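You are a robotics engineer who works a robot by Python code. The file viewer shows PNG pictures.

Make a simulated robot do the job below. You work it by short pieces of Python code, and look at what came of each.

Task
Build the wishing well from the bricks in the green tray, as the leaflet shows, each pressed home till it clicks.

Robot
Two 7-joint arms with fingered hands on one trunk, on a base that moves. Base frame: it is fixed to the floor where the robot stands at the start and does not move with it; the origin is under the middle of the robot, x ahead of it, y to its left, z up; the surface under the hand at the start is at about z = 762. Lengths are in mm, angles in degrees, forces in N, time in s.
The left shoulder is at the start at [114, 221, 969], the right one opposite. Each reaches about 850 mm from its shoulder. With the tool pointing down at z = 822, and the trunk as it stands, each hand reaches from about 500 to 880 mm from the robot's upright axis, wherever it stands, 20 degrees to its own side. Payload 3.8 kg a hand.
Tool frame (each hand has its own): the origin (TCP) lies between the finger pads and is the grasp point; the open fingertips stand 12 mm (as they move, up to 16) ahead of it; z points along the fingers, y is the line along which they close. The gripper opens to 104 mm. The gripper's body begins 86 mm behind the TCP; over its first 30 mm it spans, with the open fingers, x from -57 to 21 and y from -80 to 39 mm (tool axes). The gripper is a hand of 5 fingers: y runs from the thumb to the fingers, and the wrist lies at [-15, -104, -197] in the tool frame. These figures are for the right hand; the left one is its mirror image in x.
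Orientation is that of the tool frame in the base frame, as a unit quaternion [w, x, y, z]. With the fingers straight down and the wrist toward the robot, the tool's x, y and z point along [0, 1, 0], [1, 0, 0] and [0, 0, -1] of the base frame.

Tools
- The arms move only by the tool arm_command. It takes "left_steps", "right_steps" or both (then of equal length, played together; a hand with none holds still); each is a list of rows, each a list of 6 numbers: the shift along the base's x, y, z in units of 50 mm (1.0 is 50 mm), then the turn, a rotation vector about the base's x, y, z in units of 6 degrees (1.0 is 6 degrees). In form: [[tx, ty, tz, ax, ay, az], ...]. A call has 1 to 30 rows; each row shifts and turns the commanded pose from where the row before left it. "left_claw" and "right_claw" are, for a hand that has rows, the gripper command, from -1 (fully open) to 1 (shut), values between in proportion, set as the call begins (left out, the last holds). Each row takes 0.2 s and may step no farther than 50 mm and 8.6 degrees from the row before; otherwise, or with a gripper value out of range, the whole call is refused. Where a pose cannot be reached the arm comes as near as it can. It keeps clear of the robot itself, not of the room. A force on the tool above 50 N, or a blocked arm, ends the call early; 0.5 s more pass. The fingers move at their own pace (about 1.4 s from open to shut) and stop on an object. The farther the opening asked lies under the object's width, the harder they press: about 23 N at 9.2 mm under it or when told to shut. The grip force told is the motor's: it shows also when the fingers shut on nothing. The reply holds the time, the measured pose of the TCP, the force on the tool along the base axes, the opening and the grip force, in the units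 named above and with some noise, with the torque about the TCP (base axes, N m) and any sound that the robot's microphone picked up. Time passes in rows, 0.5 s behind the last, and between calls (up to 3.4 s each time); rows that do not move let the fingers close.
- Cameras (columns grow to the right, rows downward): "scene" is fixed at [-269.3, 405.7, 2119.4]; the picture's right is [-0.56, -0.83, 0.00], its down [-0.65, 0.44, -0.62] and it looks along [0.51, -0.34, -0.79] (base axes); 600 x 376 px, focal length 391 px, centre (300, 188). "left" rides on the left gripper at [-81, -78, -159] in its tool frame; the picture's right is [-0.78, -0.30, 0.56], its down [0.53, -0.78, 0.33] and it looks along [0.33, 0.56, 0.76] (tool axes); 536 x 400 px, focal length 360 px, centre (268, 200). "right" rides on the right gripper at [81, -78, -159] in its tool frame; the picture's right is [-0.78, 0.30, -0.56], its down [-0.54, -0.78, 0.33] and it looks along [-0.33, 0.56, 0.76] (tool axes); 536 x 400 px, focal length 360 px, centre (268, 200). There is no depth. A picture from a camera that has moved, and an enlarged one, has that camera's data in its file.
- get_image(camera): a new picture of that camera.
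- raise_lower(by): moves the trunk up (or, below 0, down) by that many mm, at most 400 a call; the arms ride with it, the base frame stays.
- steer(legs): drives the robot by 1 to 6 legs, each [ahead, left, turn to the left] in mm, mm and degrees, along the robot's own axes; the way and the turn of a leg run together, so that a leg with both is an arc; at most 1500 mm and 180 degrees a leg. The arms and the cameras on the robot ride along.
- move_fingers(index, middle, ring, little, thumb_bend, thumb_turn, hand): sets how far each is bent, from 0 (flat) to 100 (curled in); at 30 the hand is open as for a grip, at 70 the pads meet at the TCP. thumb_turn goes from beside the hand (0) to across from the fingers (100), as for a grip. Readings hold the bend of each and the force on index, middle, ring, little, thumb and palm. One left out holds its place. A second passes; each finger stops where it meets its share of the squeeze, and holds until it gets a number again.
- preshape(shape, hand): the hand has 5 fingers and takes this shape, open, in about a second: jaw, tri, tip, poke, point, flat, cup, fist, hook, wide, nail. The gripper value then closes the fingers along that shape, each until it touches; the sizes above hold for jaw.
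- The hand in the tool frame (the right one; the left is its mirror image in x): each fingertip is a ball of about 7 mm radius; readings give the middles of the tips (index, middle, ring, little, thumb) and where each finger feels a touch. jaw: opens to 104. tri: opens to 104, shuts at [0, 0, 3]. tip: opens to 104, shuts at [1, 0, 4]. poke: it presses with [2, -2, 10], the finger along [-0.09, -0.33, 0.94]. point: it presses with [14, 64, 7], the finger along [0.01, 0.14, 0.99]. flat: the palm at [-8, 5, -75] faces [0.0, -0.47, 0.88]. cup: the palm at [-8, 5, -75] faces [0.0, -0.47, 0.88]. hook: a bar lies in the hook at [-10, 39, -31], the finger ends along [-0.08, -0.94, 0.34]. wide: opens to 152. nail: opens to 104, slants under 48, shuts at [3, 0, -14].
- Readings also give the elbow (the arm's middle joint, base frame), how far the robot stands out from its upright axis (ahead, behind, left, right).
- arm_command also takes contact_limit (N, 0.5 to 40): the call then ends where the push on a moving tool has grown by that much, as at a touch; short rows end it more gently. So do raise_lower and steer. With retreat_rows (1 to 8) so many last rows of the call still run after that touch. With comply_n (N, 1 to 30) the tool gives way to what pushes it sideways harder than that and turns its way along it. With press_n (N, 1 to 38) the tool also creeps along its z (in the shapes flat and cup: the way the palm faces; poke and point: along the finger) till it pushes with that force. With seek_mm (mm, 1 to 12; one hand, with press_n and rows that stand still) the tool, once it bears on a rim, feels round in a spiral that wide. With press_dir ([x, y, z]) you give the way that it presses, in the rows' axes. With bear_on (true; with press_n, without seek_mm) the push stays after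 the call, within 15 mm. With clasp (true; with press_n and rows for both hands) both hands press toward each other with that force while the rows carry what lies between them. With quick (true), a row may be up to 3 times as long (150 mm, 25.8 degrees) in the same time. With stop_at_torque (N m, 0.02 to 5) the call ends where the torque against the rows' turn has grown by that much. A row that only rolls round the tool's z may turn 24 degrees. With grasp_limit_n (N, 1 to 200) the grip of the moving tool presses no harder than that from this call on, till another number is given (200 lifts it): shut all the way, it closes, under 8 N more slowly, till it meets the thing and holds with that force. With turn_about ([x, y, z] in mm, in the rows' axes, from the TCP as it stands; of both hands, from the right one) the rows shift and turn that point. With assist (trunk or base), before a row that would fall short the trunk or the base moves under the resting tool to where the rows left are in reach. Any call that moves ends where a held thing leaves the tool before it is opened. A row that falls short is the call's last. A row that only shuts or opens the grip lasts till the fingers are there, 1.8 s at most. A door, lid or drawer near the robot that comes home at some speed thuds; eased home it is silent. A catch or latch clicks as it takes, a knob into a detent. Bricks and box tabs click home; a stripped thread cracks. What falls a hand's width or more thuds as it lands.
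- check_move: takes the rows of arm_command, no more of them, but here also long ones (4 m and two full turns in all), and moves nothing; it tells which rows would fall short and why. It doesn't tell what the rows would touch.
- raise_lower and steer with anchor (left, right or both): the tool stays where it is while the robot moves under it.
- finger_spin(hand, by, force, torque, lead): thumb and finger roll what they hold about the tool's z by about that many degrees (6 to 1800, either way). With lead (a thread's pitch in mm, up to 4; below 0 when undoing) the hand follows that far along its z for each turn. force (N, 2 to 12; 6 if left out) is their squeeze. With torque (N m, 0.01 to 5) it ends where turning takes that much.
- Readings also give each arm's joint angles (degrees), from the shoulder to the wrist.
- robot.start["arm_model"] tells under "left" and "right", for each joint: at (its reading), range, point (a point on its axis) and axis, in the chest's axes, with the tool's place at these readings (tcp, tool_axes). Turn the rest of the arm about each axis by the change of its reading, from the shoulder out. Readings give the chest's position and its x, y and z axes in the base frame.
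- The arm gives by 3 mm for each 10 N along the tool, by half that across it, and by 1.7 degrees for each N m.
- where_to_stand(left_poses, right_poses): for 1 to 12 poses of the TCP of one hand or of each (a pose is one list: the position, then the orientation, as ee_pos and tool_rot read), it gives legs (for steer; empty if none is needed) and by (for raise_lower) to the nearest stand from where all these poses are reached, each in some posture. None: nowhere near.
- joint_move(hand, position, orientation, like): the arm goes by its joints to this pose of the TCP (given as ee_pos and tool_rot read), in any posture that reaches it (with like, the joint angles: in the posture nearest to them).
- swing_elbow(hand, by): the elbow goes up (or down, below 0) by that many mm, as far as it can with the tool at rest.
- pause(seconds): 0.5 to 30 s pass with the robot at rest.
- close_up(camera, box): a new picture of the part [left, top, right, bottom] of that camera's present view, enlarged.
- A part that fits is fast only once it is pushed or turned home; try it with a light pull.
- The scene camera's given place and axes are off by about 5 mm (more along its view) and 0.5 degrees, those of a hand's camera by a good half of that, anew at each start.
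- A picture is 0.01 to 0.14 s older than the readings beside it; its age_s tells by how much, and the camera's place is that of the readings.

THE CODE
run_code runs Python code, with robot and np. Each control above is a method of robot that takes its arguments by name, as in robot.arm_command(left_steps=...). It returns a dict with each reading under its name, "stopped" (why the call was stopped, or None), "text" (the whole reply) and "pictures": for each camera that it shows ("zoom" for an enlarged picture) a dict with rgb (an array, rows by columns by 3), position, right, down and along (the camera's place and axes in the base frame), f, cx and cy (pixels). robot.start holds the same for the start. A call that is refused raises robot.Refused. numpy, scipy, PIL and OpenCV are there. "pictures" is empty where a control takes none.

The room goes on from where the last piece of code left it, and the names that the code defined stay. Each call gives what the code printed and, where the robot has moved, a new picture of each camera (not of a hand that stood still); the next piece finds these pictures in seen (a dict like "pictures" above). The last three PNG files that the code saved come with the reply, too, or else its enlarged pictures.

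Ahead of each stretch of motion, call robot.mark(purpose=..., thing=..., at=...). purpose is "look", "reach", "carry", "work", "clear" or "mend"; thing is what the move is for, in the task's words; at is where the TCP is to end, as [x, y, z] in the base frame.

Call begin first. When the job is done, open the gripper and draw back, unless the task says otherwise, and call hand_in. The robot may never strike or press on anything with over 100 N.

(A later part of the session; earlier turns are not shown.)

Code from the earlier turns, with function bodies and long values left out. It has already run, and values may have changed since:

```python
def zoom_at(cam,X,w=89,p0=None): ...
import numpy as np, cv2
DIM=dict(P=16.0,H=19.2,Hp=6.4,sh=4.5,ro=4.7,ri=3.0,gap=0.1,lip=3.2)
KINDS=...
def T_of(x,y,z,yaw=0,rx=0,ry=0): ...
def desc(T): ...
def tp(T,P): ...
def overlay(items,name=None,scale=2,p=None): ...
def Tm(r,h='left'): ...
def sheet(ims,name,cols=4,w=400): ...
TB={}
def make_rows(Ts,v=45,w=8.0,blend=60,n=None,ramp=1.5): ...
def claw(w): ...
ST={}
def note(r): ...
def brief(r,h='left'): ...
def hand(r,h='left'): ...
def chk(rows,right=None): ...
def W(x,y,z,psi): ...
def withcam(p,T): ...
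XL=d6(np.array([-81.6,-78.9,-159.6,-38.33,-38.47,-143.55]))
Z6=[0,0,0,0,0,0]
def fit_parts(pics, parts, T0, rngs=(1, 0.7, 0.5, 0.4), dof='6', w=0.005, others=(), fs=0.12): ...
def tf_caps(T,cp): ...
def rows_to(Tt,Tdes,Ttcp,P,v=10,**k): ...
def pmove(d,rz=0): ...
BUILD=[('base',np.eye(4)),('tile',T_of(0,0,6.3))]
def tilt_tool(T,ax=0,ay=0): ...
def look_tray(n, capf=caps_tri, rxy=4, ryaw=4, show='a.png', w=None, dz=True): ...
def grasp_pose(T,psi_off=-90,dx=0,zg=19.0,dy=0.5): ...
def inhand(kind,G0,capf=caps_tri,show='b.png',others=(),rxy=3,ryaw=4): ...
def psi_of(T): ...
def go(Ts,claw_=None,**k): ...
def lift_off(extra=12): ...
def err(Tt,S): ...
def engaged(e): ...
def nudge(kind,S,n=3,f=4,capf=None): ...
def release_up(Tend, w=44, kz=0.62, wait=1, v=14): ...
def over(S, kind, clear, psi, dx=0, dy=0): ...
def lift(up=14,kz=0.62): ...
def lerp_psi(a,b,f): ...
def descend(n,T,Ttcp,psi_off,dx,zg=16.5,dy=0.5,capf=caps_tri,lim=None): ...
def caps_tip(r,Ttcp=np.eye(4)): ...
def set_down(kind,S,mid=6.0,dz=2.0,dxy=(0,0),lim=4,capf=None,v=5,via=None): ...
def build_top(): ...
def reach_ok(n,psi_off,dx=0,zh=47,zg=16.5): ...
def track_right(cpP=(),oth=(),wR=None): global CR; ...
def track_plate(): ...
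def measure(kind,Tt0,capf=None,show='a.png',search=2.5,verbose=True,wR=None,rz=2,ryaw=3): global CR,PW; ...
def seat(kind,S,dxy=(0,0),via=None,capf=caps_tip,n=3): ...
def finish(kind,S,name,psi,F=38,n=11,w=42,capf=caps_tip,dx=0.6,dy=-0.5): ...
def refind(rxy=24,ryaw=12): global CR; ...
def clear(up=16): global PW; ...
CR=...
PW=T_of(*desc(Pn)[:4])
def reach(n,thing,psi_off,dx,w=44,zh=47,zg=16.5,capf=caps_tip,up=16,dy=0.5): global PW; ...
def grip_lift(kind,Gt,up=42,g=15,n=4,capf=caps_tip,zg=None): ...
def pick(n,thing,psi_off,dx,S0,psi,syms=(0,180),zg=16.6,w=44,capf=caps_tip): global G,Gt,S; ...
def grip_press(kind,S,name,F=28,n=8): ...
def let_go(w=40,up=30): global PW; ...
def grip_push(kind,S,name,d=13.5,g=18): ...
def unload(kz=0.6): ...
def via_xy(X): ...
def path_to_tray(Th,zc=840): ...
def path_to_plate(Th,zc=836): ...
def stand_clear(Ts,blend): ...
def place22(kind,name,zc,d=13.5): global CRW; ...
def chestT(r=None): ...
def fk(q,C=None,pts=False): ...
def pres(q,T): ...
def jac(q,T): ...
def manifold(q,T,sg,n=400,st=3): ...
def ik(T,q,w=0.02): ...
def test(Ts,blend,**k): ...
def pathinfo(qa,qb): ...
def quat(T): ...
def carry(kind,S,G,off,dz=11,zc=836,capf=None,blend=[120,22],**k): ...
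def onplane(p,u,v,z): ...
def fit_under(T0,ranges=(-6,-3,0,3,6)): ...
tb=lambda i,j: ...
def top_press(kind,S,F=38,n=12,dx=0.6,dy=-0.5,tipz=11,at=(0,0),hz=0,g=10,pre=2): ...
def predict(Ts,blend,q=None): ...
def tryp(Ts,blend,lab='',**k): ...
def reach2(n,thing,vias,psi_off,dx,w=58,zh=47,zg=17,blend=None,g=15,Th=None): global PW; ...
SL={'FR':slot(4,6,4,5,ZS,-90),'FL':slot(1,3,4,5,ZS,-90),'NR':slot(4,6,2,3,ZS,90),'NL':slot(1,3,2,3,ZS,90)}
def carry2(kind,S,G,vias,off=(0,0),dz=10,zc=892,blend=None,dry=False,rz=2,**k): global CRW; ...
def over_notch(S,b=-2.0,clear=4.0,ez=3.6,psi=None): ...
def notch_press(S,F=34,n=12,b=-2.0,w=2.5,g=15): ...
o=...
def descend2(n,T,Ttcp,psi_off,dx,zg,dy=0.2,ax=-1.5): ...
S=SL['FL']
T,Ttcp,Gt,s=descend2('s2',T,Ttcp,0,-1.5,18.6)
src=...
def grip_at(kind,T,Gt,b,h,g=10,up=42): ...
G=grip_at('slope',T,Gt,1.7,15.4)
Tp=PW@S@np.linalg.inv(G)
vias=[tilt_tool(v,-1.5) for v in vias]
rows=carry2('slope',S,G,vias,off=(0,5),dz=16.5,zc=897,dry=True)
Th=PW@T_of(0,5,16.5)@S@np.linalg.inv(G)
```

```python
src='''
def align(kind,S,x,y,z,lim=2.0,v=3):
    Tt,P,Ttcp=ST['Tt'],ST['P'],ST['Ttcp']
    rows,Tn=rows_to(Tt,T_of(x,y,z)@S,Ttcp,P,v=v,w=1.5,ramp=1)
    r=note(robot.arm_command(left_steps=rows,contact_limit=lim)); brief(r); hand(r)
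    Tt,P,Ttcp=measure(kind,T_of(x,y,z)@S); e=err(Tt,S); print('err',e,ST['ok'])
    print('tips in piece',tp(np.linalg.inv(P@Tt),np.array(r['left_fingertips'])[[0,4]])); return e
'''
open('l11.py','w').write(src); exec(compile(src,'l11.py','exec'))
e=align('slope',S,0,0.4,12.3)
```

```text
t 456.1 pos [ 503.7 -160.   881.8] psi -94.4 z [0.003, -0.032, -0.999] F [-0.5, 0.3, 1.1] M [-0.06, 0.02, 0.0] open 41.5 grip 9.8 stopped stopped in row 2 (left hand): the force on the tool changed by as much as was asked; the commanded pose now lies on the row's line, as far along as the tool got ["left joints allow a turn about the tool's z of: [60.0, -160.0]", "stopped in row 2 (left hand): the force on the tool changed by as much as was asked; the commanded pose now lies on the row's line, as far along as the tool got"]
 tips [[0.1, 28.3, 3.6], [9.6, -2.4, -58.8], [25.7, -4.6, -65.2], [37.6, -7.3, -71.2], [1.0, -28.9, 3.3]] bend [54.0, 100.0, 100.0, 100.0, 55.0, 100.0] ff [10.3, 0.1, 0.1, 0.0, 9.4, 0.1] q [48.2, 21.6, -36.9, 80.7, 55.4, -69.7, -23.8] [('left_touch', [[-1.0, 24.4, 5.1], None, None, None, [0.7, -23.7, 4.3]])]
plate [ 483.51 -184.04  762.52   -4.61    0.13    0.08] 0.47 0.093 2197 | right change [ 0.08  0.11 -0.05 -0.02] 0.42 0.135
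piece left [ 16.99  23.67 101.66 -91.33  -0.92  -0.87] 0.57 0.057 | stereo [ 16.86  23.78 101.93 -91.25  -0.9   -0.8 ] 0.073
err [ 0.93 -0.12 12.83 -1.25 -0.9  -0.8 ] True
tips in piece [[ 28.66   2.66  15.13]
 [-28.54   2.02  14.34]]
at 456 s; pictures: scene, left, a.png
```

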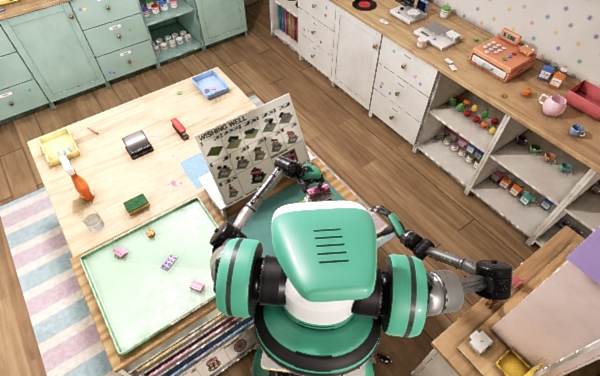

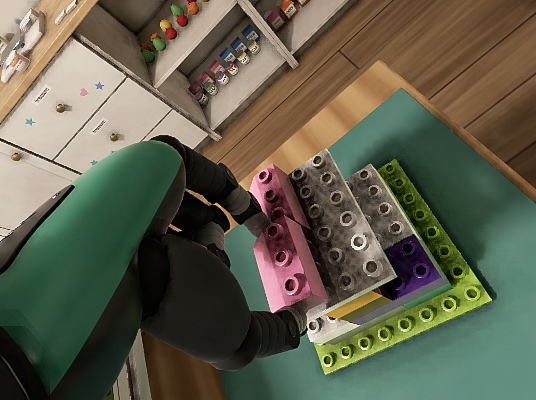

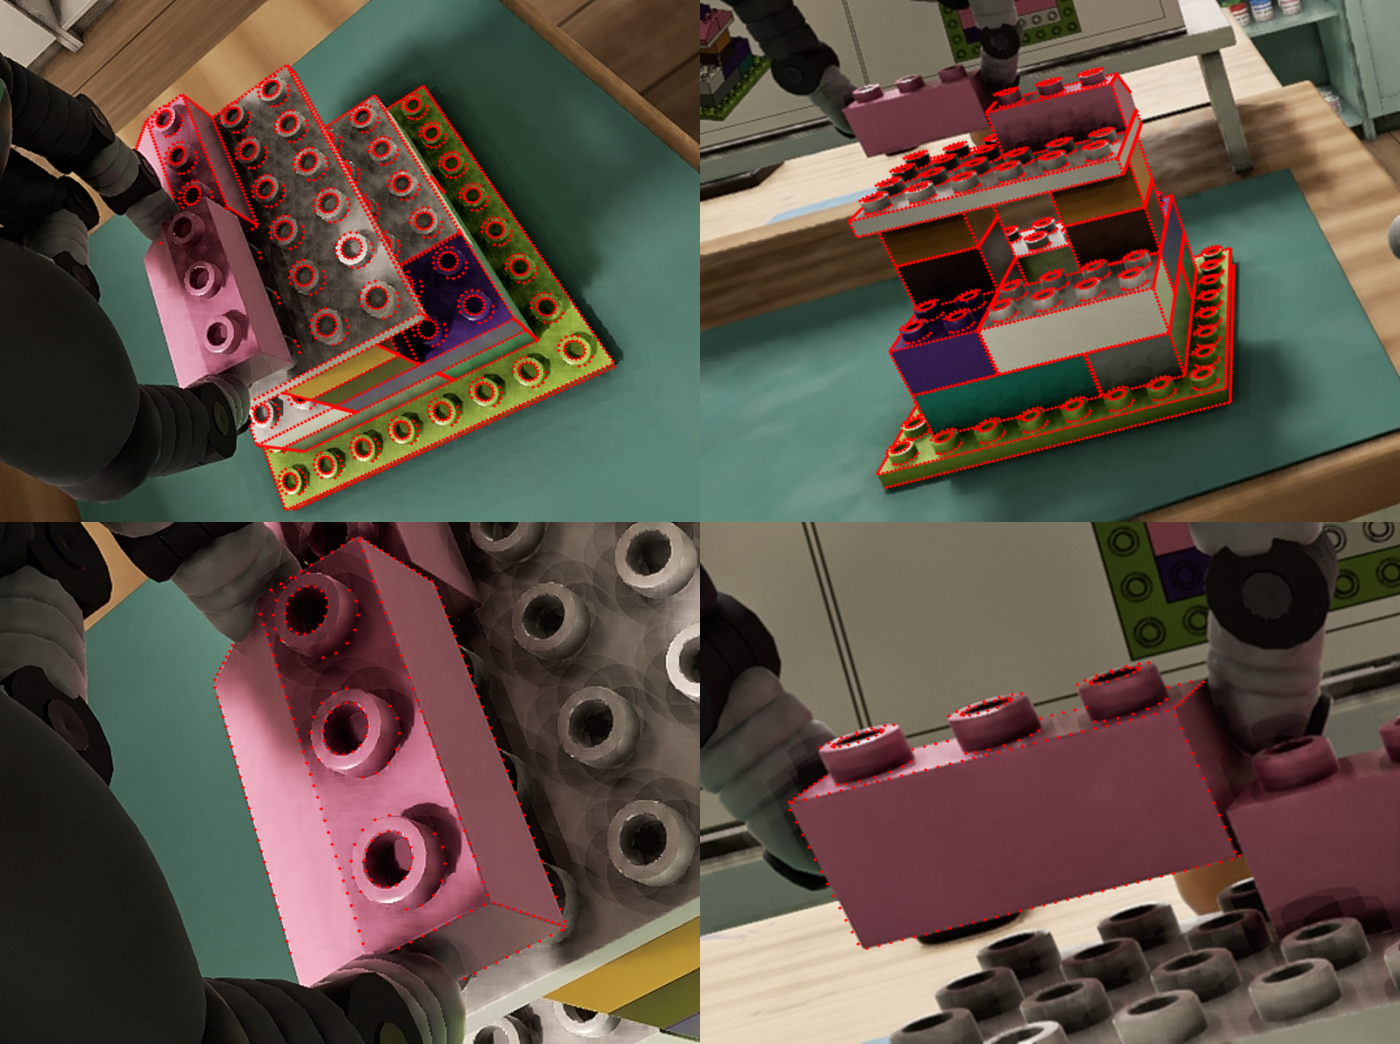

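```python
e=align('slope',S,0,0.35,13.2,lim=4)
```

```text
t 456.9 pos [ 502.8 -159.9  882.9] psi -93.3 z [-0.008, -0.014, -1.0] F [0.4, 0.5, 1.3] M [-0.03, 0.01, -0.01] open 41.5 grip 10.3 stopped None ["left joints allow a turn about the tool's z of: [60.0, -150.0]"]
 tips [[0.1, 28.3, 3.6], [9.6, -2.4, -58.8], [25.7, -4.6, -65.2], [37.6, -7.3, -71.2], [0.1, -28.7, 2.7]] bend [54.0, 100.0, 100.0, 100.0, 55.0, 100.0] ff [11.1, 0.1, 0.1, 0.0, 9.7, 0.1] q [48.7, 21.2, -37.1, 80.4, 54.9, -70.8, -22.2] [('left_touch', [[0.0, 24.1, 5.1], None, None, None, [-0.6, -24.4, 2.8]])]
plate [ 484.03 -183.42  762.66   -4.53    0.26    0.11] 0.47 0.095 2151 | right change [ 0.01  0.1  -0.01  0.  ] 0.44 0.135
piece left [ 15.74  24.37 102.18 -90.28   0.15  -0.06] 0.60 0.055 | stereo [ 15.61  24.49 102.47 -90.22   0.2   -0.03] 0.073
err [-0.33  0.58 13.37 -0.22  0.2  -0.03] True
tips in piece [[ 28.51   2.67  15.13]
 [-28.47   1.14  14.93]]
at 457 s; pictures: scene, a.png
```

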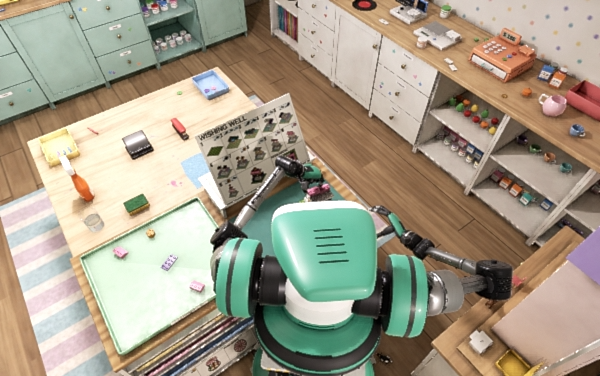

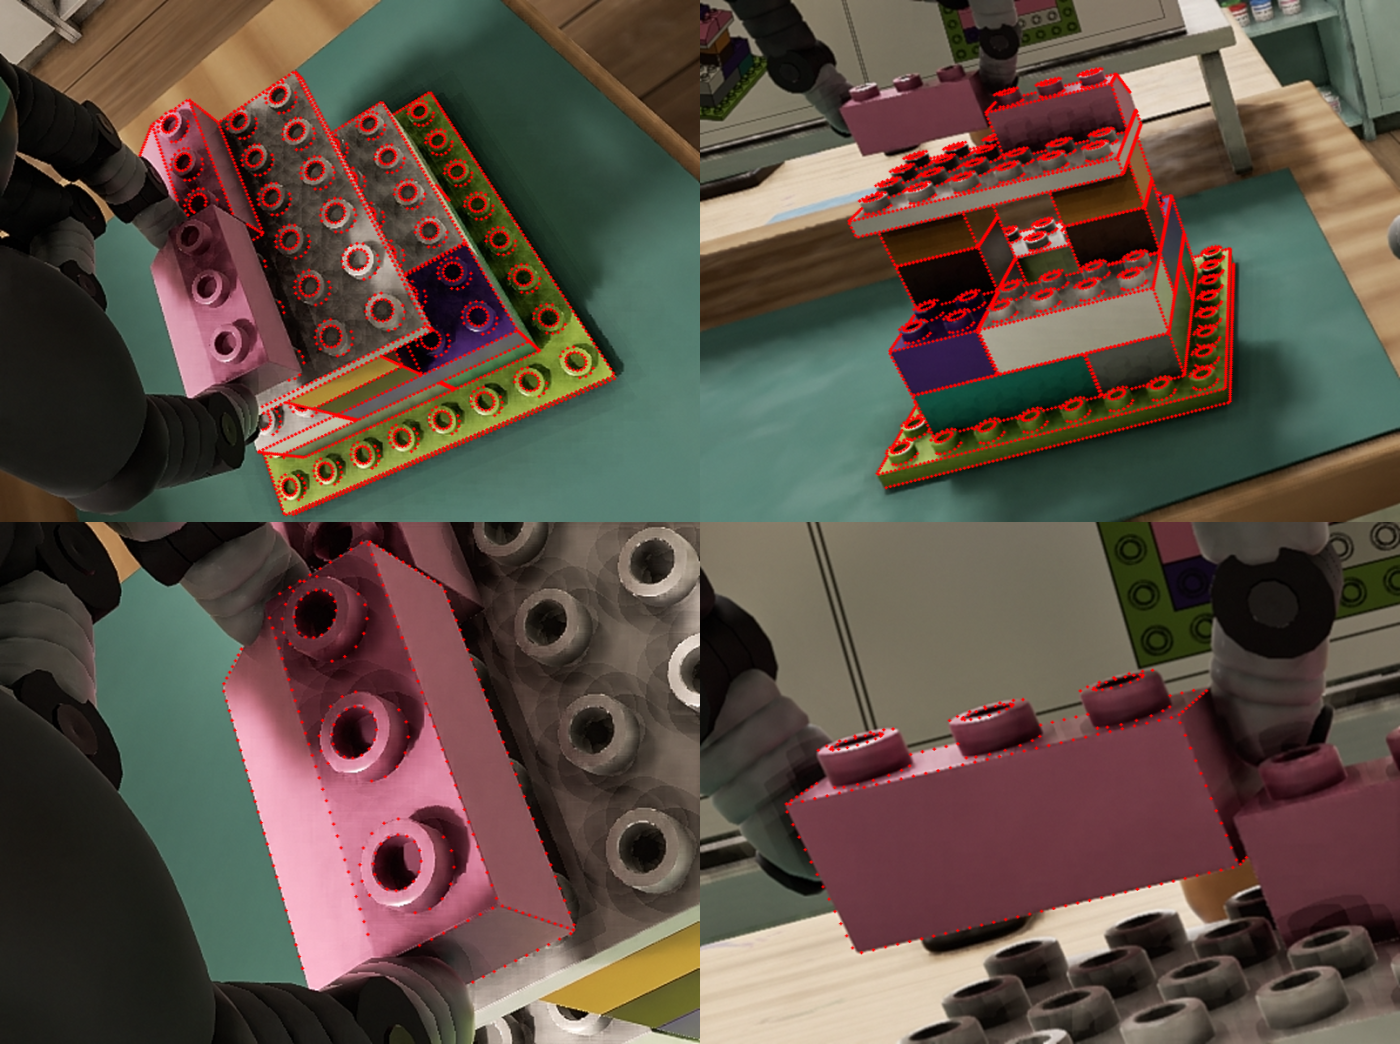

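```python
r=note(robot.arm_command(left_steps=[Z6],left_claw=claw(53))); brief(r); hand(r)
Tt,P,Ttcp=measure('slope',T_of(0,0,4.0)@S,search=4,ryaw=6); e=err(Tt,S); print('err',e,ST['ok'],engaged(e))
```

```text
t 458.1 pos [ 503.1 -159.6  882.5] psi -93.3 z [-0.01, -0.012, -1.0] F [0.1, 0.41, 1.08] M [-0.04, 0.03, 0.0] open 54.4 grip 0.1 stopped None ["left joints allow a turn about the tool's z of: [60.0, -150.0]"]
 tips [[0.1, 35.7, 4.1], [9.6, -2.4, -58.8], [25.7, -4.6, -65.2], [37.6, -7.3, -71.2], [-0.8, -34.7, 2.9]] bend [48.0, 100.0, 100.0, 100.0, 49.0, 100.0] ff [1.0, 0.1, 0.0, 0.0, 0.0, 0.0] q [48.7, 21.3, -37.1, 80.4, 54.9, -70.8, -22.2] [('left_touch', [[-2.6, 37.9, 11.3], None, None, None, None])]
plate [ 484.01 -183.48  762.63   -4.54    0.25    0.12] 0.51 0.095 2147 | right change [ 0.01 -0.09  0.02 -0.01] 0.43 0.133
piece left [ 20.3   25.35  92.9  -89.45  -0.39   0.66] 0.46 0.052 | stereo [ 20.2   25.48  93.14 -89.47  -0.32   0.66] 0.071
err [ 4.26  1.58  4.04  0.53 -0.32  0.66] True False
at 458 s; pictures: scene, left, a.png
```

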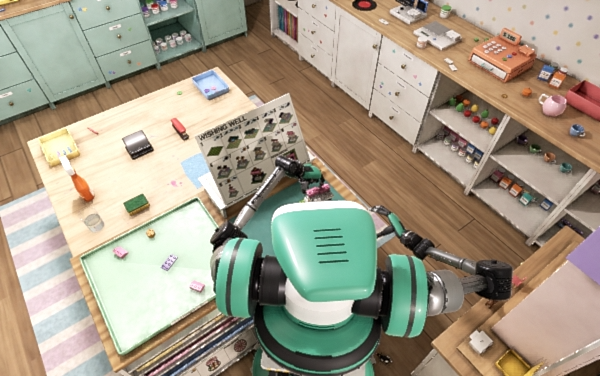

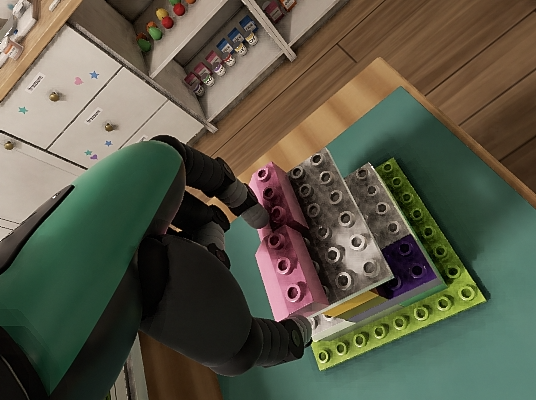

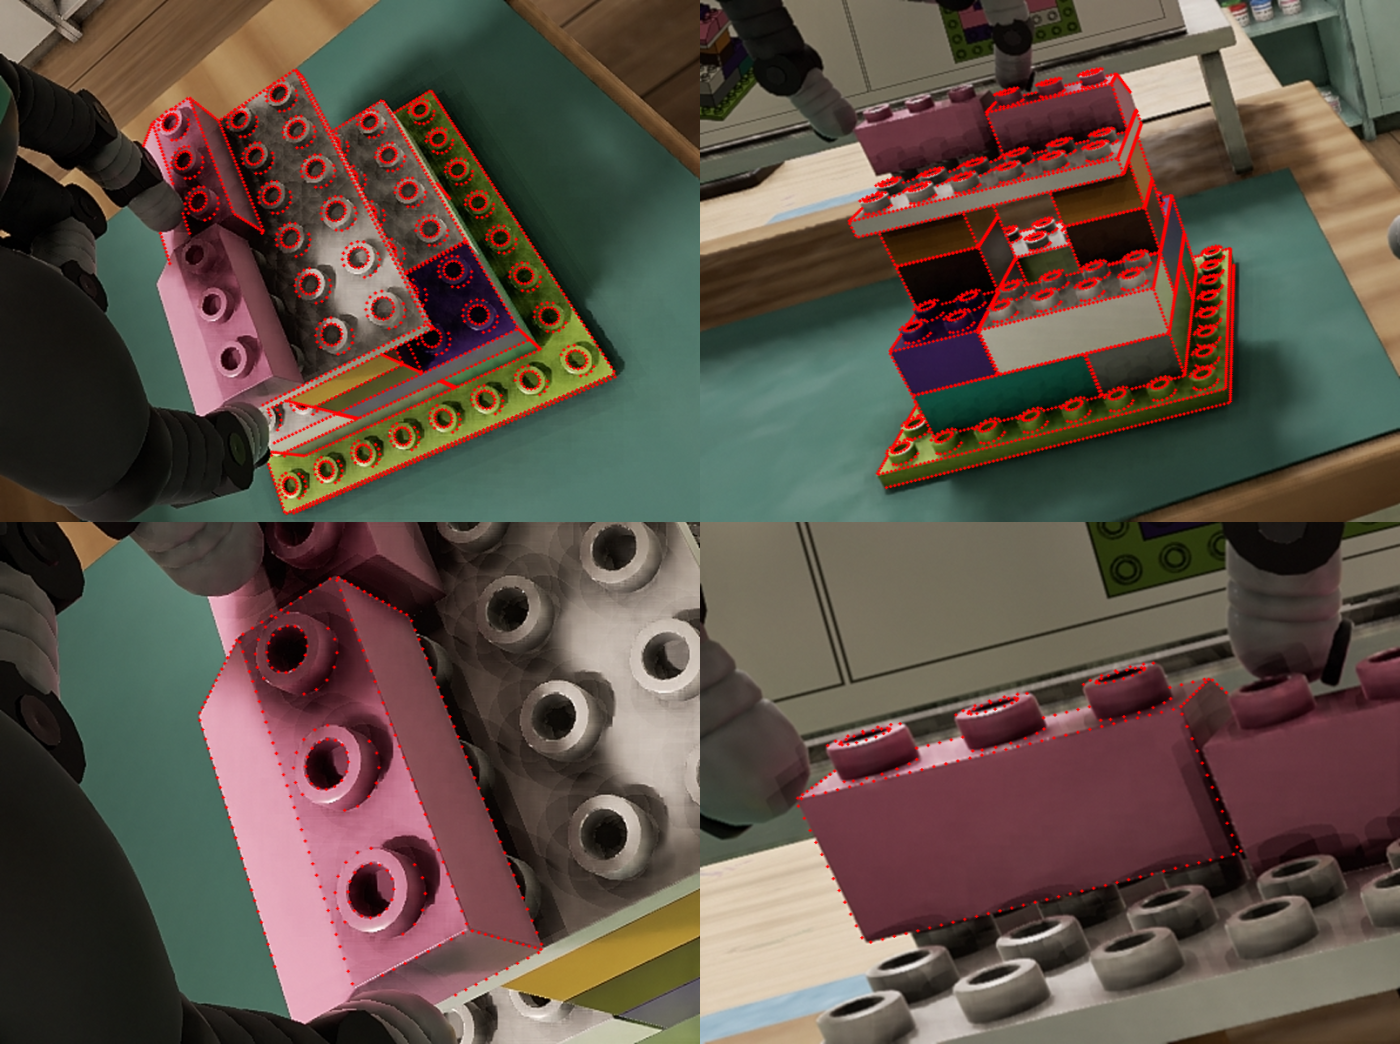

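```python
src='''
def notch_touch(S,b=-1.5,w=2.5,g=15,f=3):
    Tt,P,Ttcp=ST['Tt'],ST['P'],ST['Ttcp']; Pw=Ttcp@P
    c=tp(Pw@Tt,[0,b,19.1+4.2]); d=desc(Pw@Tt)[3]; p=psi_of(Ttcp); p=p+((d-p+90)%180-90)
    Te=W(c[0],c[1],c[2]+11+3.5,p); Tu=Ttcp.copy(); Tu[2,3]+=0.6*(Te[2,3]-Ttcp[2,3])
    robot.mark(purpose='work',thing=ST['thing'],at=[float(x) for x in Te[:3,3]-[0,0,8]])
    r=note(robot.arm_command(left_steps=make_rows([Ttcp,Tu,Te],v=7,w=2,blend=3,ramp=1))); brief(r)
    r=note(robot.arm_command(left_steps=[Z6],left_claw=claw(w),grasp_limit_n=g)); brief(r); hand(r)
    Tt,P,Ttcp=measure('slope',Tt); print('err',err(Tt,S),ST['ok']); Pw=Ttcp@P
    mid=np.array(r['left_fingertips'])[[0,4]].mean(0)
    print('tips in piece',tp(np.linalg.inv(P@Tt),np.array(r['left_fingertips'])[[0,4]]))
    c=tp(Pw@Tt,[0,b,19.1+8.7+1.5]); T1=Ttcp.copy(); T1[:3,3]=c-Ttcp[:3,:3]@mid
    r=note(robot.arm_command(left_steps=make_rows([Ttcp,T1],v=3,ramp=1)+[Z6]*2,press_n=f,press_dir=[0,0,-1])); brief(r); hand(r)
    Tt,P,Ttcp=measure('slope',Tt); e=err(Tt,S); print('err',e,ST['ok'])
    print('tips in piece',tp(np.linalg.inv(P@Tt),np.array(r['left_fingertips'])[[0,4]])); return e
def notch_slide(S,k=1.0,f=3,extra=(0,0)):
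    e=err(ST['Tt'],S); d=-e[:2]*k+np.array(extra); n=max(2,int(np.hypot(*d)/1.2+0.5))
    r=note(robot.arm_command(left_steps=[pmove([d[0]/n,d[1]/n,0],-e[3]/n)]*n+[Z6]*2,press_n=f,press_dir=[0,0,-1])); brief(r); hand(r)
    Tt,P,Ttcp=measure('slope',T_of(e[0]*0.3,e[1]*0.3,3.8)@S,search=4); e=err(Tt,S); print('err',e,ST['ok'],engaged(e))
    print('tips in piece',tp(np.linalg.inv(P@Tt),np.array(r['left_fingertips'])[[0,4]])); return e
'''
open('l12.py','w').write(src); exec(compile(src,'l12.py','exec'))
e=notch_touch(S)
```

```text
t 459.0 pos [ 504.5 -159.5  892.3] psi -93.9 z [-0.002, -0.002, -1.0] F [0.1, -0.2, -0.1] M [-0.01, -0.01, 0.04] open 53.6 grip 0.2 stopped None ["left joints allow a turn about the tool's z of: [60.0, -150.0]"]
t 461.5 pos [ 504.5 -159.8  892.5] psi -93.9 z [-0.002, -0.002, -1.0] F [0.02, 0.07, 0.01] M [0.01, 0.0, 0.0] open 3.2 grip 0.1 stopped None ["left joints allow a turn about the tool's z of: [60.0, -150.0]"]
 tips [[-1.7, 3.8, 2.9], [9.2, -3.7, -49.5], [24.4, -6.6, -58.1], [35.8, -6.8, -64.1], [-0.3, -6.3, 1.1]] bend [71.0, 95.0, 97.0, 98.0, 68.0, 100.0] ff [0.1, 0.0, 0.1, 0.1, 0.1, 0.0] q [49.9, 21.3, -37.1, 80.6, 55.3, -72.3, -22.2] []
plate [ 484.1  -183.62  760.94   -4.6     0.24    0.07] 0.50 0.091 2178 | right change [-0.21  0.02  0.11  0.01] 0.45 0.132
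piece left [ 20.22  25.46  93.25 -89.48  -0.42   0.37] 0.61 0.057 | stereo [ 20.22  25.47  93.2  -89.49  -0.33   0.46] 0.073
err [ 4.28  1.56  4.1   0.51 -0.33  0.46] True
tips in piece [[ 4.3  -2.86 34.5 ]
 [-5.81 -1.52 36.29]]
t 463.2 pos [ 505.7 -159.8  887.9] psi -93.8 z [-0.004, -0.008, -1.0] F [-0.11, 0.23, 5.63] M [0.0, 0.03, 0.02] open 0.0 grip 0.0 stopped None ["left joints allow a turn about the tool's z of: [60.0, -150.0]"]
 tips [[-1.9, 7.8, 4.0], [9.5, -4.4, -47.3], [24.7, -6.5, -54.9], [36.3, -8.7, -62.8], [0.6, -8.9, 3.4]] bend [68.0, 93.0, 95.0, 96.0, 70.0, 100.0] ff [1.5, 0.0, 0.0, 0.0, 3.4, 0.0] q [49.6, 21.1, -37.1, 79.8, 55.2, -71.5, -22.8] [('left_touch', [[-3.5, 11.6, 12.0], None, None, None, [-2.8, -12.2, 11.9]])]
plate [ 484.11 -182.6   761.77   -4.63    0.34    0.13] 0.47 0.091 2185 | right change [ 0.31 -0.38 -0.31 -0.02] 0.46 0.132
piece left [ 19.99  25.06  93.15 -90.3   -0.4    0.35] 0.58 0.057 | stereo [ 19.96  25.1   93.19 -90.32  -0.31   0.41] 0.077
err [ 4.02  1.2   4.09 -0.32 -0.31  0.41] True
tips in piece [[ 8.64 -1.53 28.39]
 [-8.11  0.63 28.92]]
at 463 s; pictures: scene, left, a.png
```

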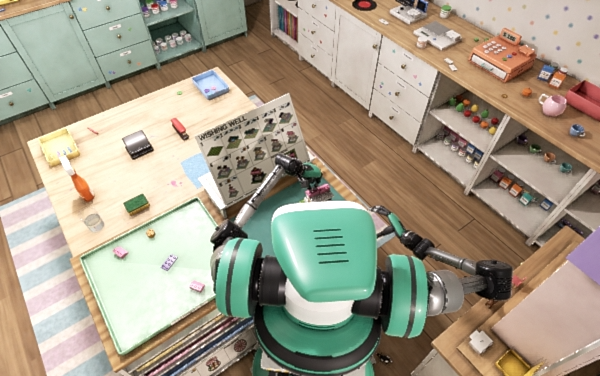

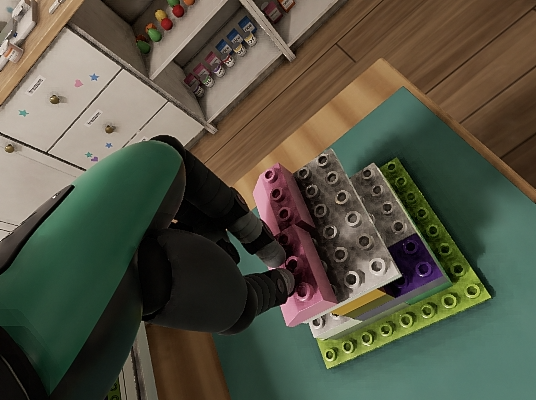

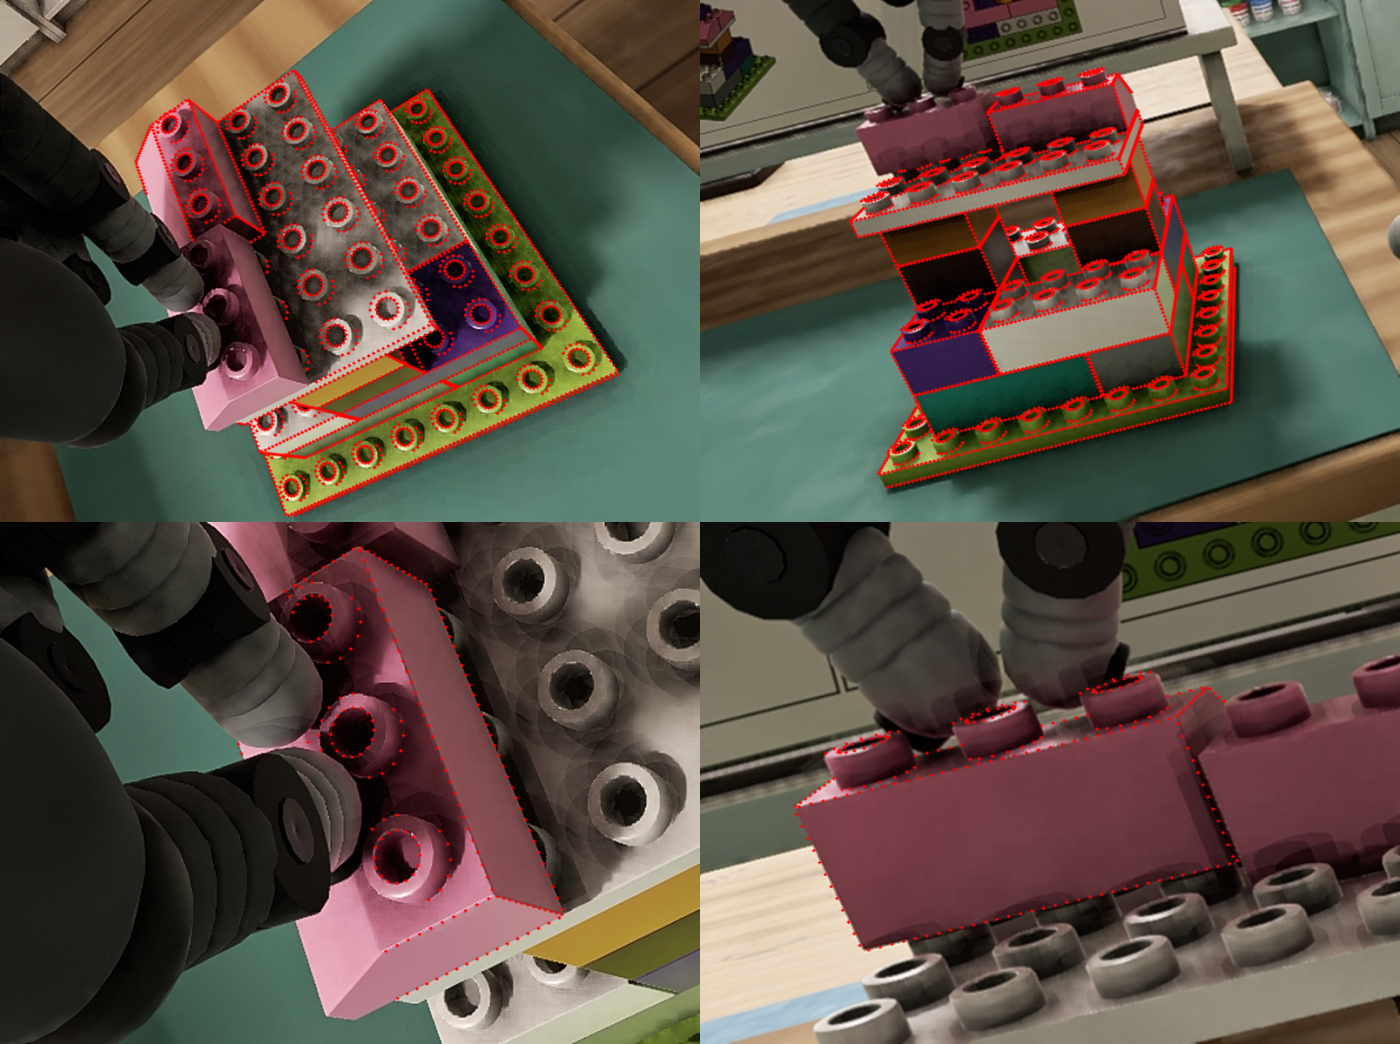

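```python
e=notch_slide(S,k=1.0,f=3)
```

```text
t 464.3 pos [ 502.2 -160.6  886.1] psi -93.8 z [-0.006, -0.004, -1.0] F [0.93, 0.28, 2.58] M [-0.03, 0.03, 0.0] open 3.5 grip 0.0 stopped None ["left joints allow a turn about the tool's z of: [60.0, -150.0]"]
 tips [[-1.1, 9.0, 3.6], [9.5, -4.4, -47.3], [24.7, -6.5, -54.9], [36.3, -8.7, -62.8], [-0.2, -9.7, 2.6]] bend [67.0, 93.0, 95.0, 96.0, 68.0, 100.0] ff [1.6, 0.1, 0.0, 0.0, 0.2, 0.0] q [49.3, 21.1, -37.4, 80.6, 54.8, -71.6, -22.1] [('left_touch', [[-4.3, 10.3, 13.5], None, None, None, None])]
plate [ 482.92 -183.44  761.82   -4.66    0.22    0.1 ] 0.48 0.095 2200 | right change [-0.16  0.38  0.19  0.02] 0.43 0.133
piece left [ 15.14  25.34  94.64 -89.58   1.59  -1.76] 0.55 0.077 | stereo [ 15.16  25.36  94.59 -89.57   1.75  -1.76] 0.092
err [-0.78  1.46  5.49  0.43  1.75 -1.76] True False
tips in piece [[10.16  0.6  26.84]
 [-8.57  1.39 27.11]]
at 464 s; pictures: scene, left, a.png
```

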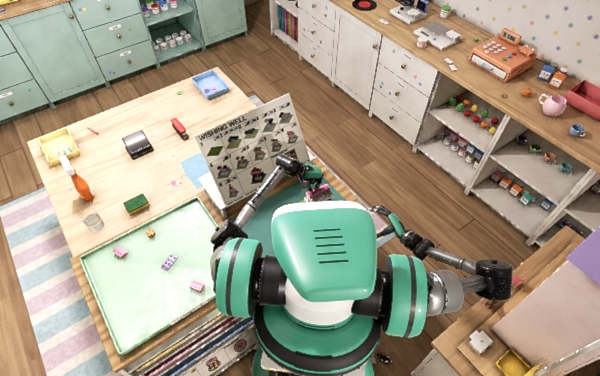

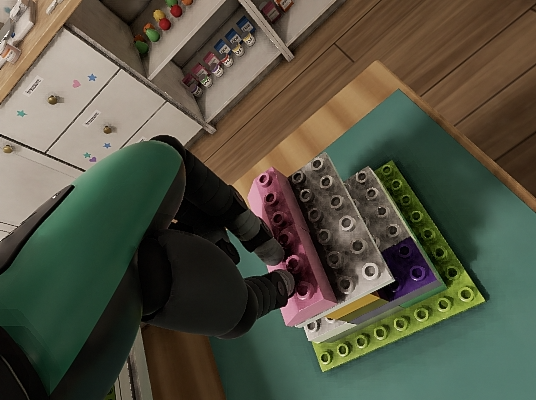

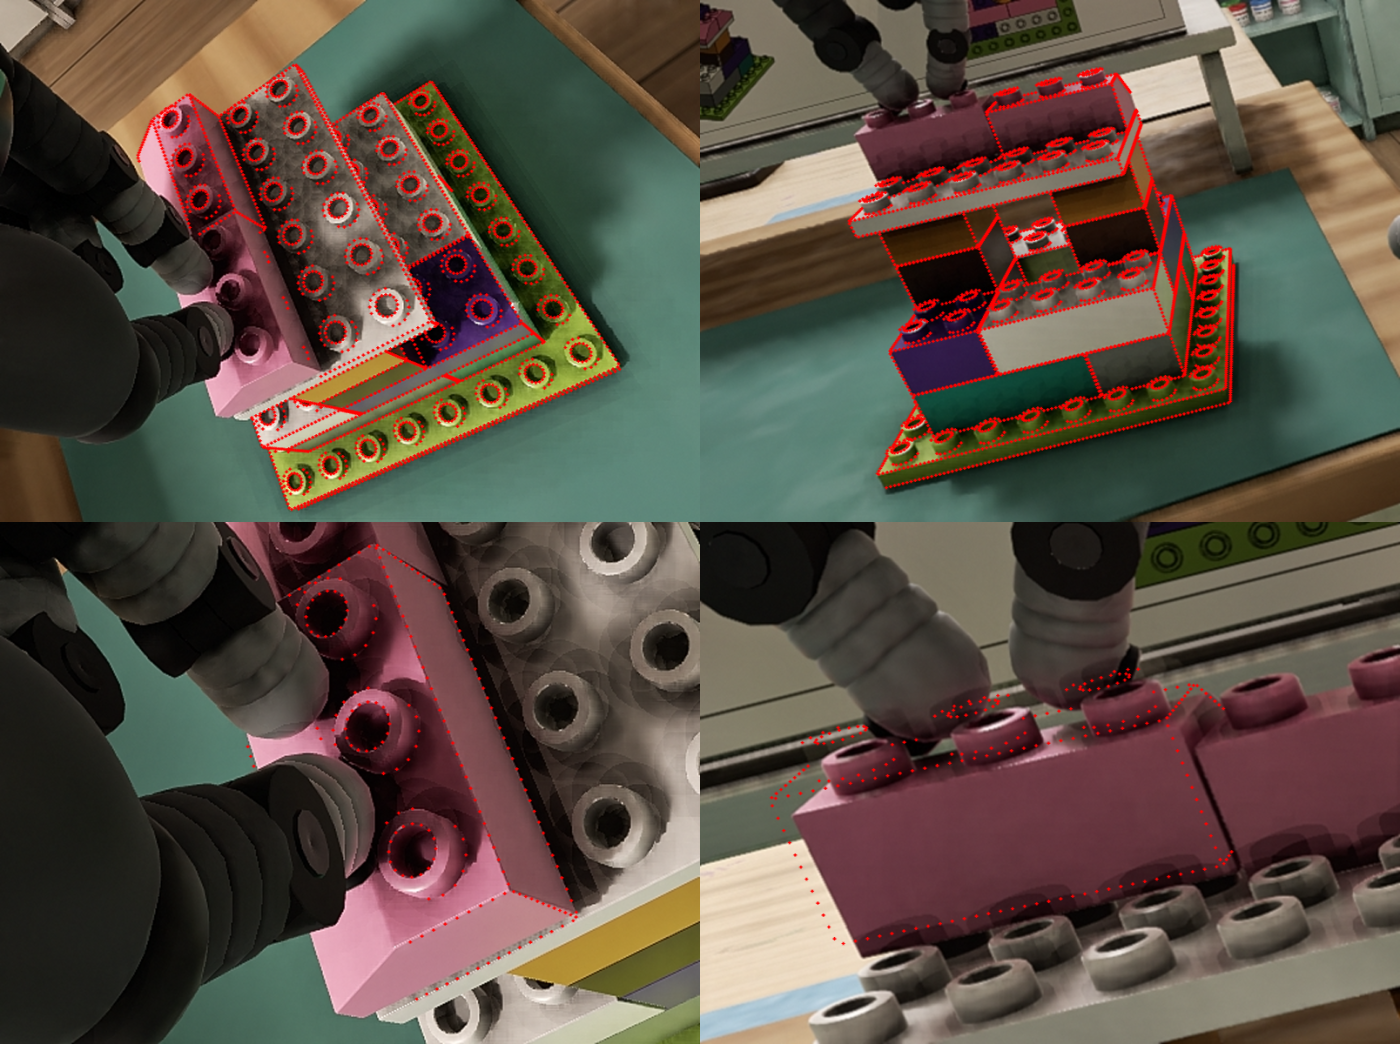

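```python
Tt,P,Ttcp=measure('slope',T_of(0,0,3.5)@S,search=1.0,rz=0,ryaw=1); e=err(Tt,S); print('err',e,ST['ok'],engaged(e))
print('tips in piece',tp(np.linalg.inv(P@Tt),np.array(ST['r']['left_fingertips'])[[0,4]]))
```

```text
plate [ 482.88 -183.42  761.82   -4.66    0.23    0.11] 0.51 0.098 2200 | right change [0.   0.   0.   0.01] 0.42 0.133
piece left [ 15.17  25.32  94.63 -89.58   1.49  -1.78] 0.50 0.076 | stereo [ 15.21  25.34  94.55 -89.56   1.7   -1.84] 0.095
err [-0.73  1.43  5.45  0.44  1.7  -1.84] True False
tips in piece [[10.15  0.59 26.87]
 [-8.58  1.39 27.16]]
at 464 s; pictures: a.png
```

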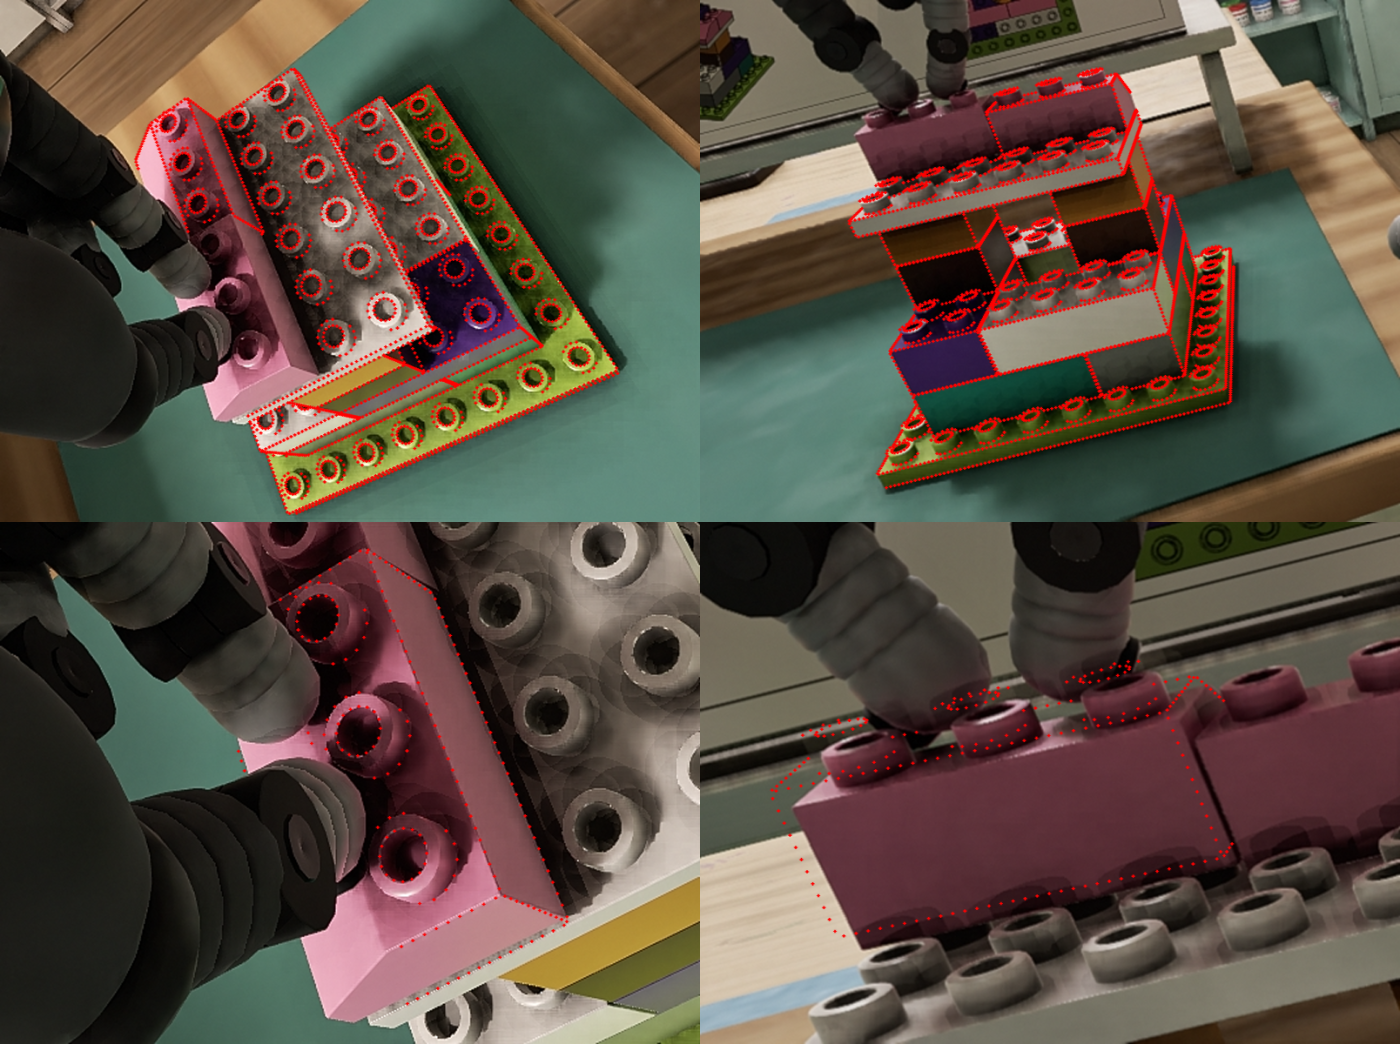

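```python
src='''
def stereo(kind,inits,show='b.png'):
    r=ST['r']; P=ST['P']; Pi=np.linalg.inv(P); cpP=tf_caps(Pi,caps_tip(r)); n,m=KINDS[kind][:2]
    pLp=withcam(robot.get_image(camera='left')['pictures']['left'],Pi@XL); pR=withcam(robot.get_image(camera='right')['pictures']['right'],CR)
    ctr=tp(inits[0],[0,0,DIM[KINDS[kind][2]]*0.6])
    zl=withcam(zoom_at('left',ctr,w=int(np.clip(np.hypot(n,m)*16*2.3+20,110,300)),p0=pLp),Pi@XL); zr=withcam(zoom_at('right',ctr,w=int(max(89,n*22)),p0=pR),CR)
    me=[(kind,np.eye(4))]; out=[]
    for T0 in inits:
        for rg in((1.2,.8,.6,.45,.4),(.7,.5,.4,.4)):
            T1,inf=fit_parts([(zl,cpP),(zr,cpP)],me,T0,others=BUILD,rngs=rg); out.append((inf['rms'],T1,inf))
    out.sort(key=lambda o:o[0])
    for o in out[:4]: print('   stereo',desc(o[1]),o[0],o[2]['n'])
    _,Tt,inf=out[0]; ST['Tt']=Tt
    if show: sheet([overlay(inf['items'],p=zl,scale=1.5),overlay(inf['items'],p=zr,scale=1.5)],show,2,700)
    return Tt
'''
open('l13.py','w').write(src); exec(compile(src,'l13.py','exec'))
Tt=stereo('slope',[T_of(0,0,3.5)@S,T_of(0.5,0.3,4.0)@S,T_of(-0.5,0.3,4.0)@S]); e=err(Tt,S); print(e,engaged(e))
print('tips in piece',tp(np.linalg.inv(ST['P']@Tt),np.array(ST['r']['left_fingertips'])[[0,4]]))
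```

```text
stereo [ 15.92  23.83  92.45 -90.08   0.22  -1.36] 0.076 424
   stereo [ 15.92  23.83  92.45 -90.09   0.22  -1.37] 0.076 424
   stereo [ 15.92  23.83  92.45 -90.08   0.22  -1.36] 0.076 424
   stereo [ 15.92  23.8   92.36 -90.11   0.18  -0.91] 0.078 408
[-0.02 -0.08  3.35 -0.08  0.22 -1.36] True
tips in piece [[ 9.32 -0.2  28.73]
 [-9.4   0.43 29.5 ]]
at 464 s; pictures: b.png
```

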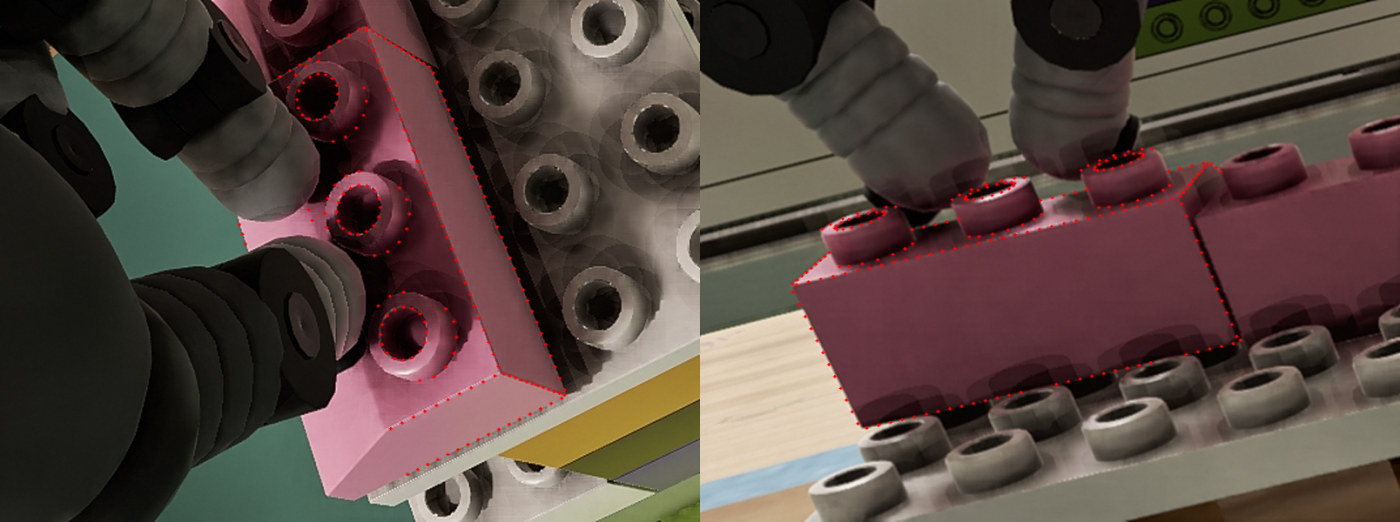

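```python
r=note(robot.arm_command(left_steps=[pmove([-0.5,0,0])]*3+[Z6]*7,press_n=32,press_dir=[0,0,-1])); brief(r); hand(r)
Tt,P,Ttcp=measure('slope',T_of(0,0,0.5)@S,rz=1,search=1.2); e=err(Tt,S); print('err',e)
Tt=stereo('slope',[T_of(0,0,0)@S,T_of(0,0,1.5)@S,T_of(0,0,3.3)@S]); e=err(Tt,S); print(e)
print('tips in piece',tp(np.linalg.inv(P@Tt),np.array(r['left_fingertips'])[[0,4]]))
```

```text
t 466.5 pos [ 500.8 -162.2  883.4] psi -93.6 z [0.002, -0.012, -1.0] F [2.67, 4.86, 30.32] M [0.35, 0.08, 0.0] open 1.9 grip 0.0 stopped None ["left joints allow a turn about the tool's z of: [60.0, -150.0]", 'heard: click']
 tips [[-0.3, 7.4, 4.0], [9.5, -4.4, -47.3], [24.7, -6.5, -54.9], [36.3, -8.7, -62.8], [-0.2, -9.7, 2.6]] bend [68.0, 93.0, 95.0, 96.0, 69.0, 100.0] ff [6.8, 0.0, 0.0, 0.0, 27.2, 0.0] q [49.0, 20.7, -37.5, 79.7, 54.3, -70.5, -22.5] [('left_touch', [[-4.3, 11.8, 10.6], None, None, None, [-3.1, -13.0, 11.5]])]
plate [ 482.96 -182.52  762.25   -4.65    0.29    0.13] 0.44 0.097 2206 | right change [ 1.69 -1.78 -1.82 -0.02] 0.45 0.133
piece left [ 15.95  23.84  89.07 -90.24  -0.18  -0.14] 0.58 0.061 | stereo [ 15.95  23.77  88.99 -90.22  -0.21   0.08] 0.075
err [ 0.01 -0.13 -0.11 -0.22 -0.21  0.08]
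   stereo [ 15.94  23.77  88.98 -90.26  -0.19   0.16] 0.076 390
   stereo [ 15.94  23.77  88.98 -90.26  -0.19   0.16] 0.076 390
   stereo [ 15.67  24.14  89.93 -90.21  -0.17  -0.34] 0.086 319
   stereo [ 15.97  23.67  91.7  -90.49  -0.07   0.91] 0.091 248
[ 0.01 -0.14 -0.12 -0.26 -0.19  0.16]
tips in piece [[ 8.07 -0.37 28.2 ]
 [-9.04 -0.69 29.41]]
at 467 s; pictures: scene, left, a.png, b.png
```

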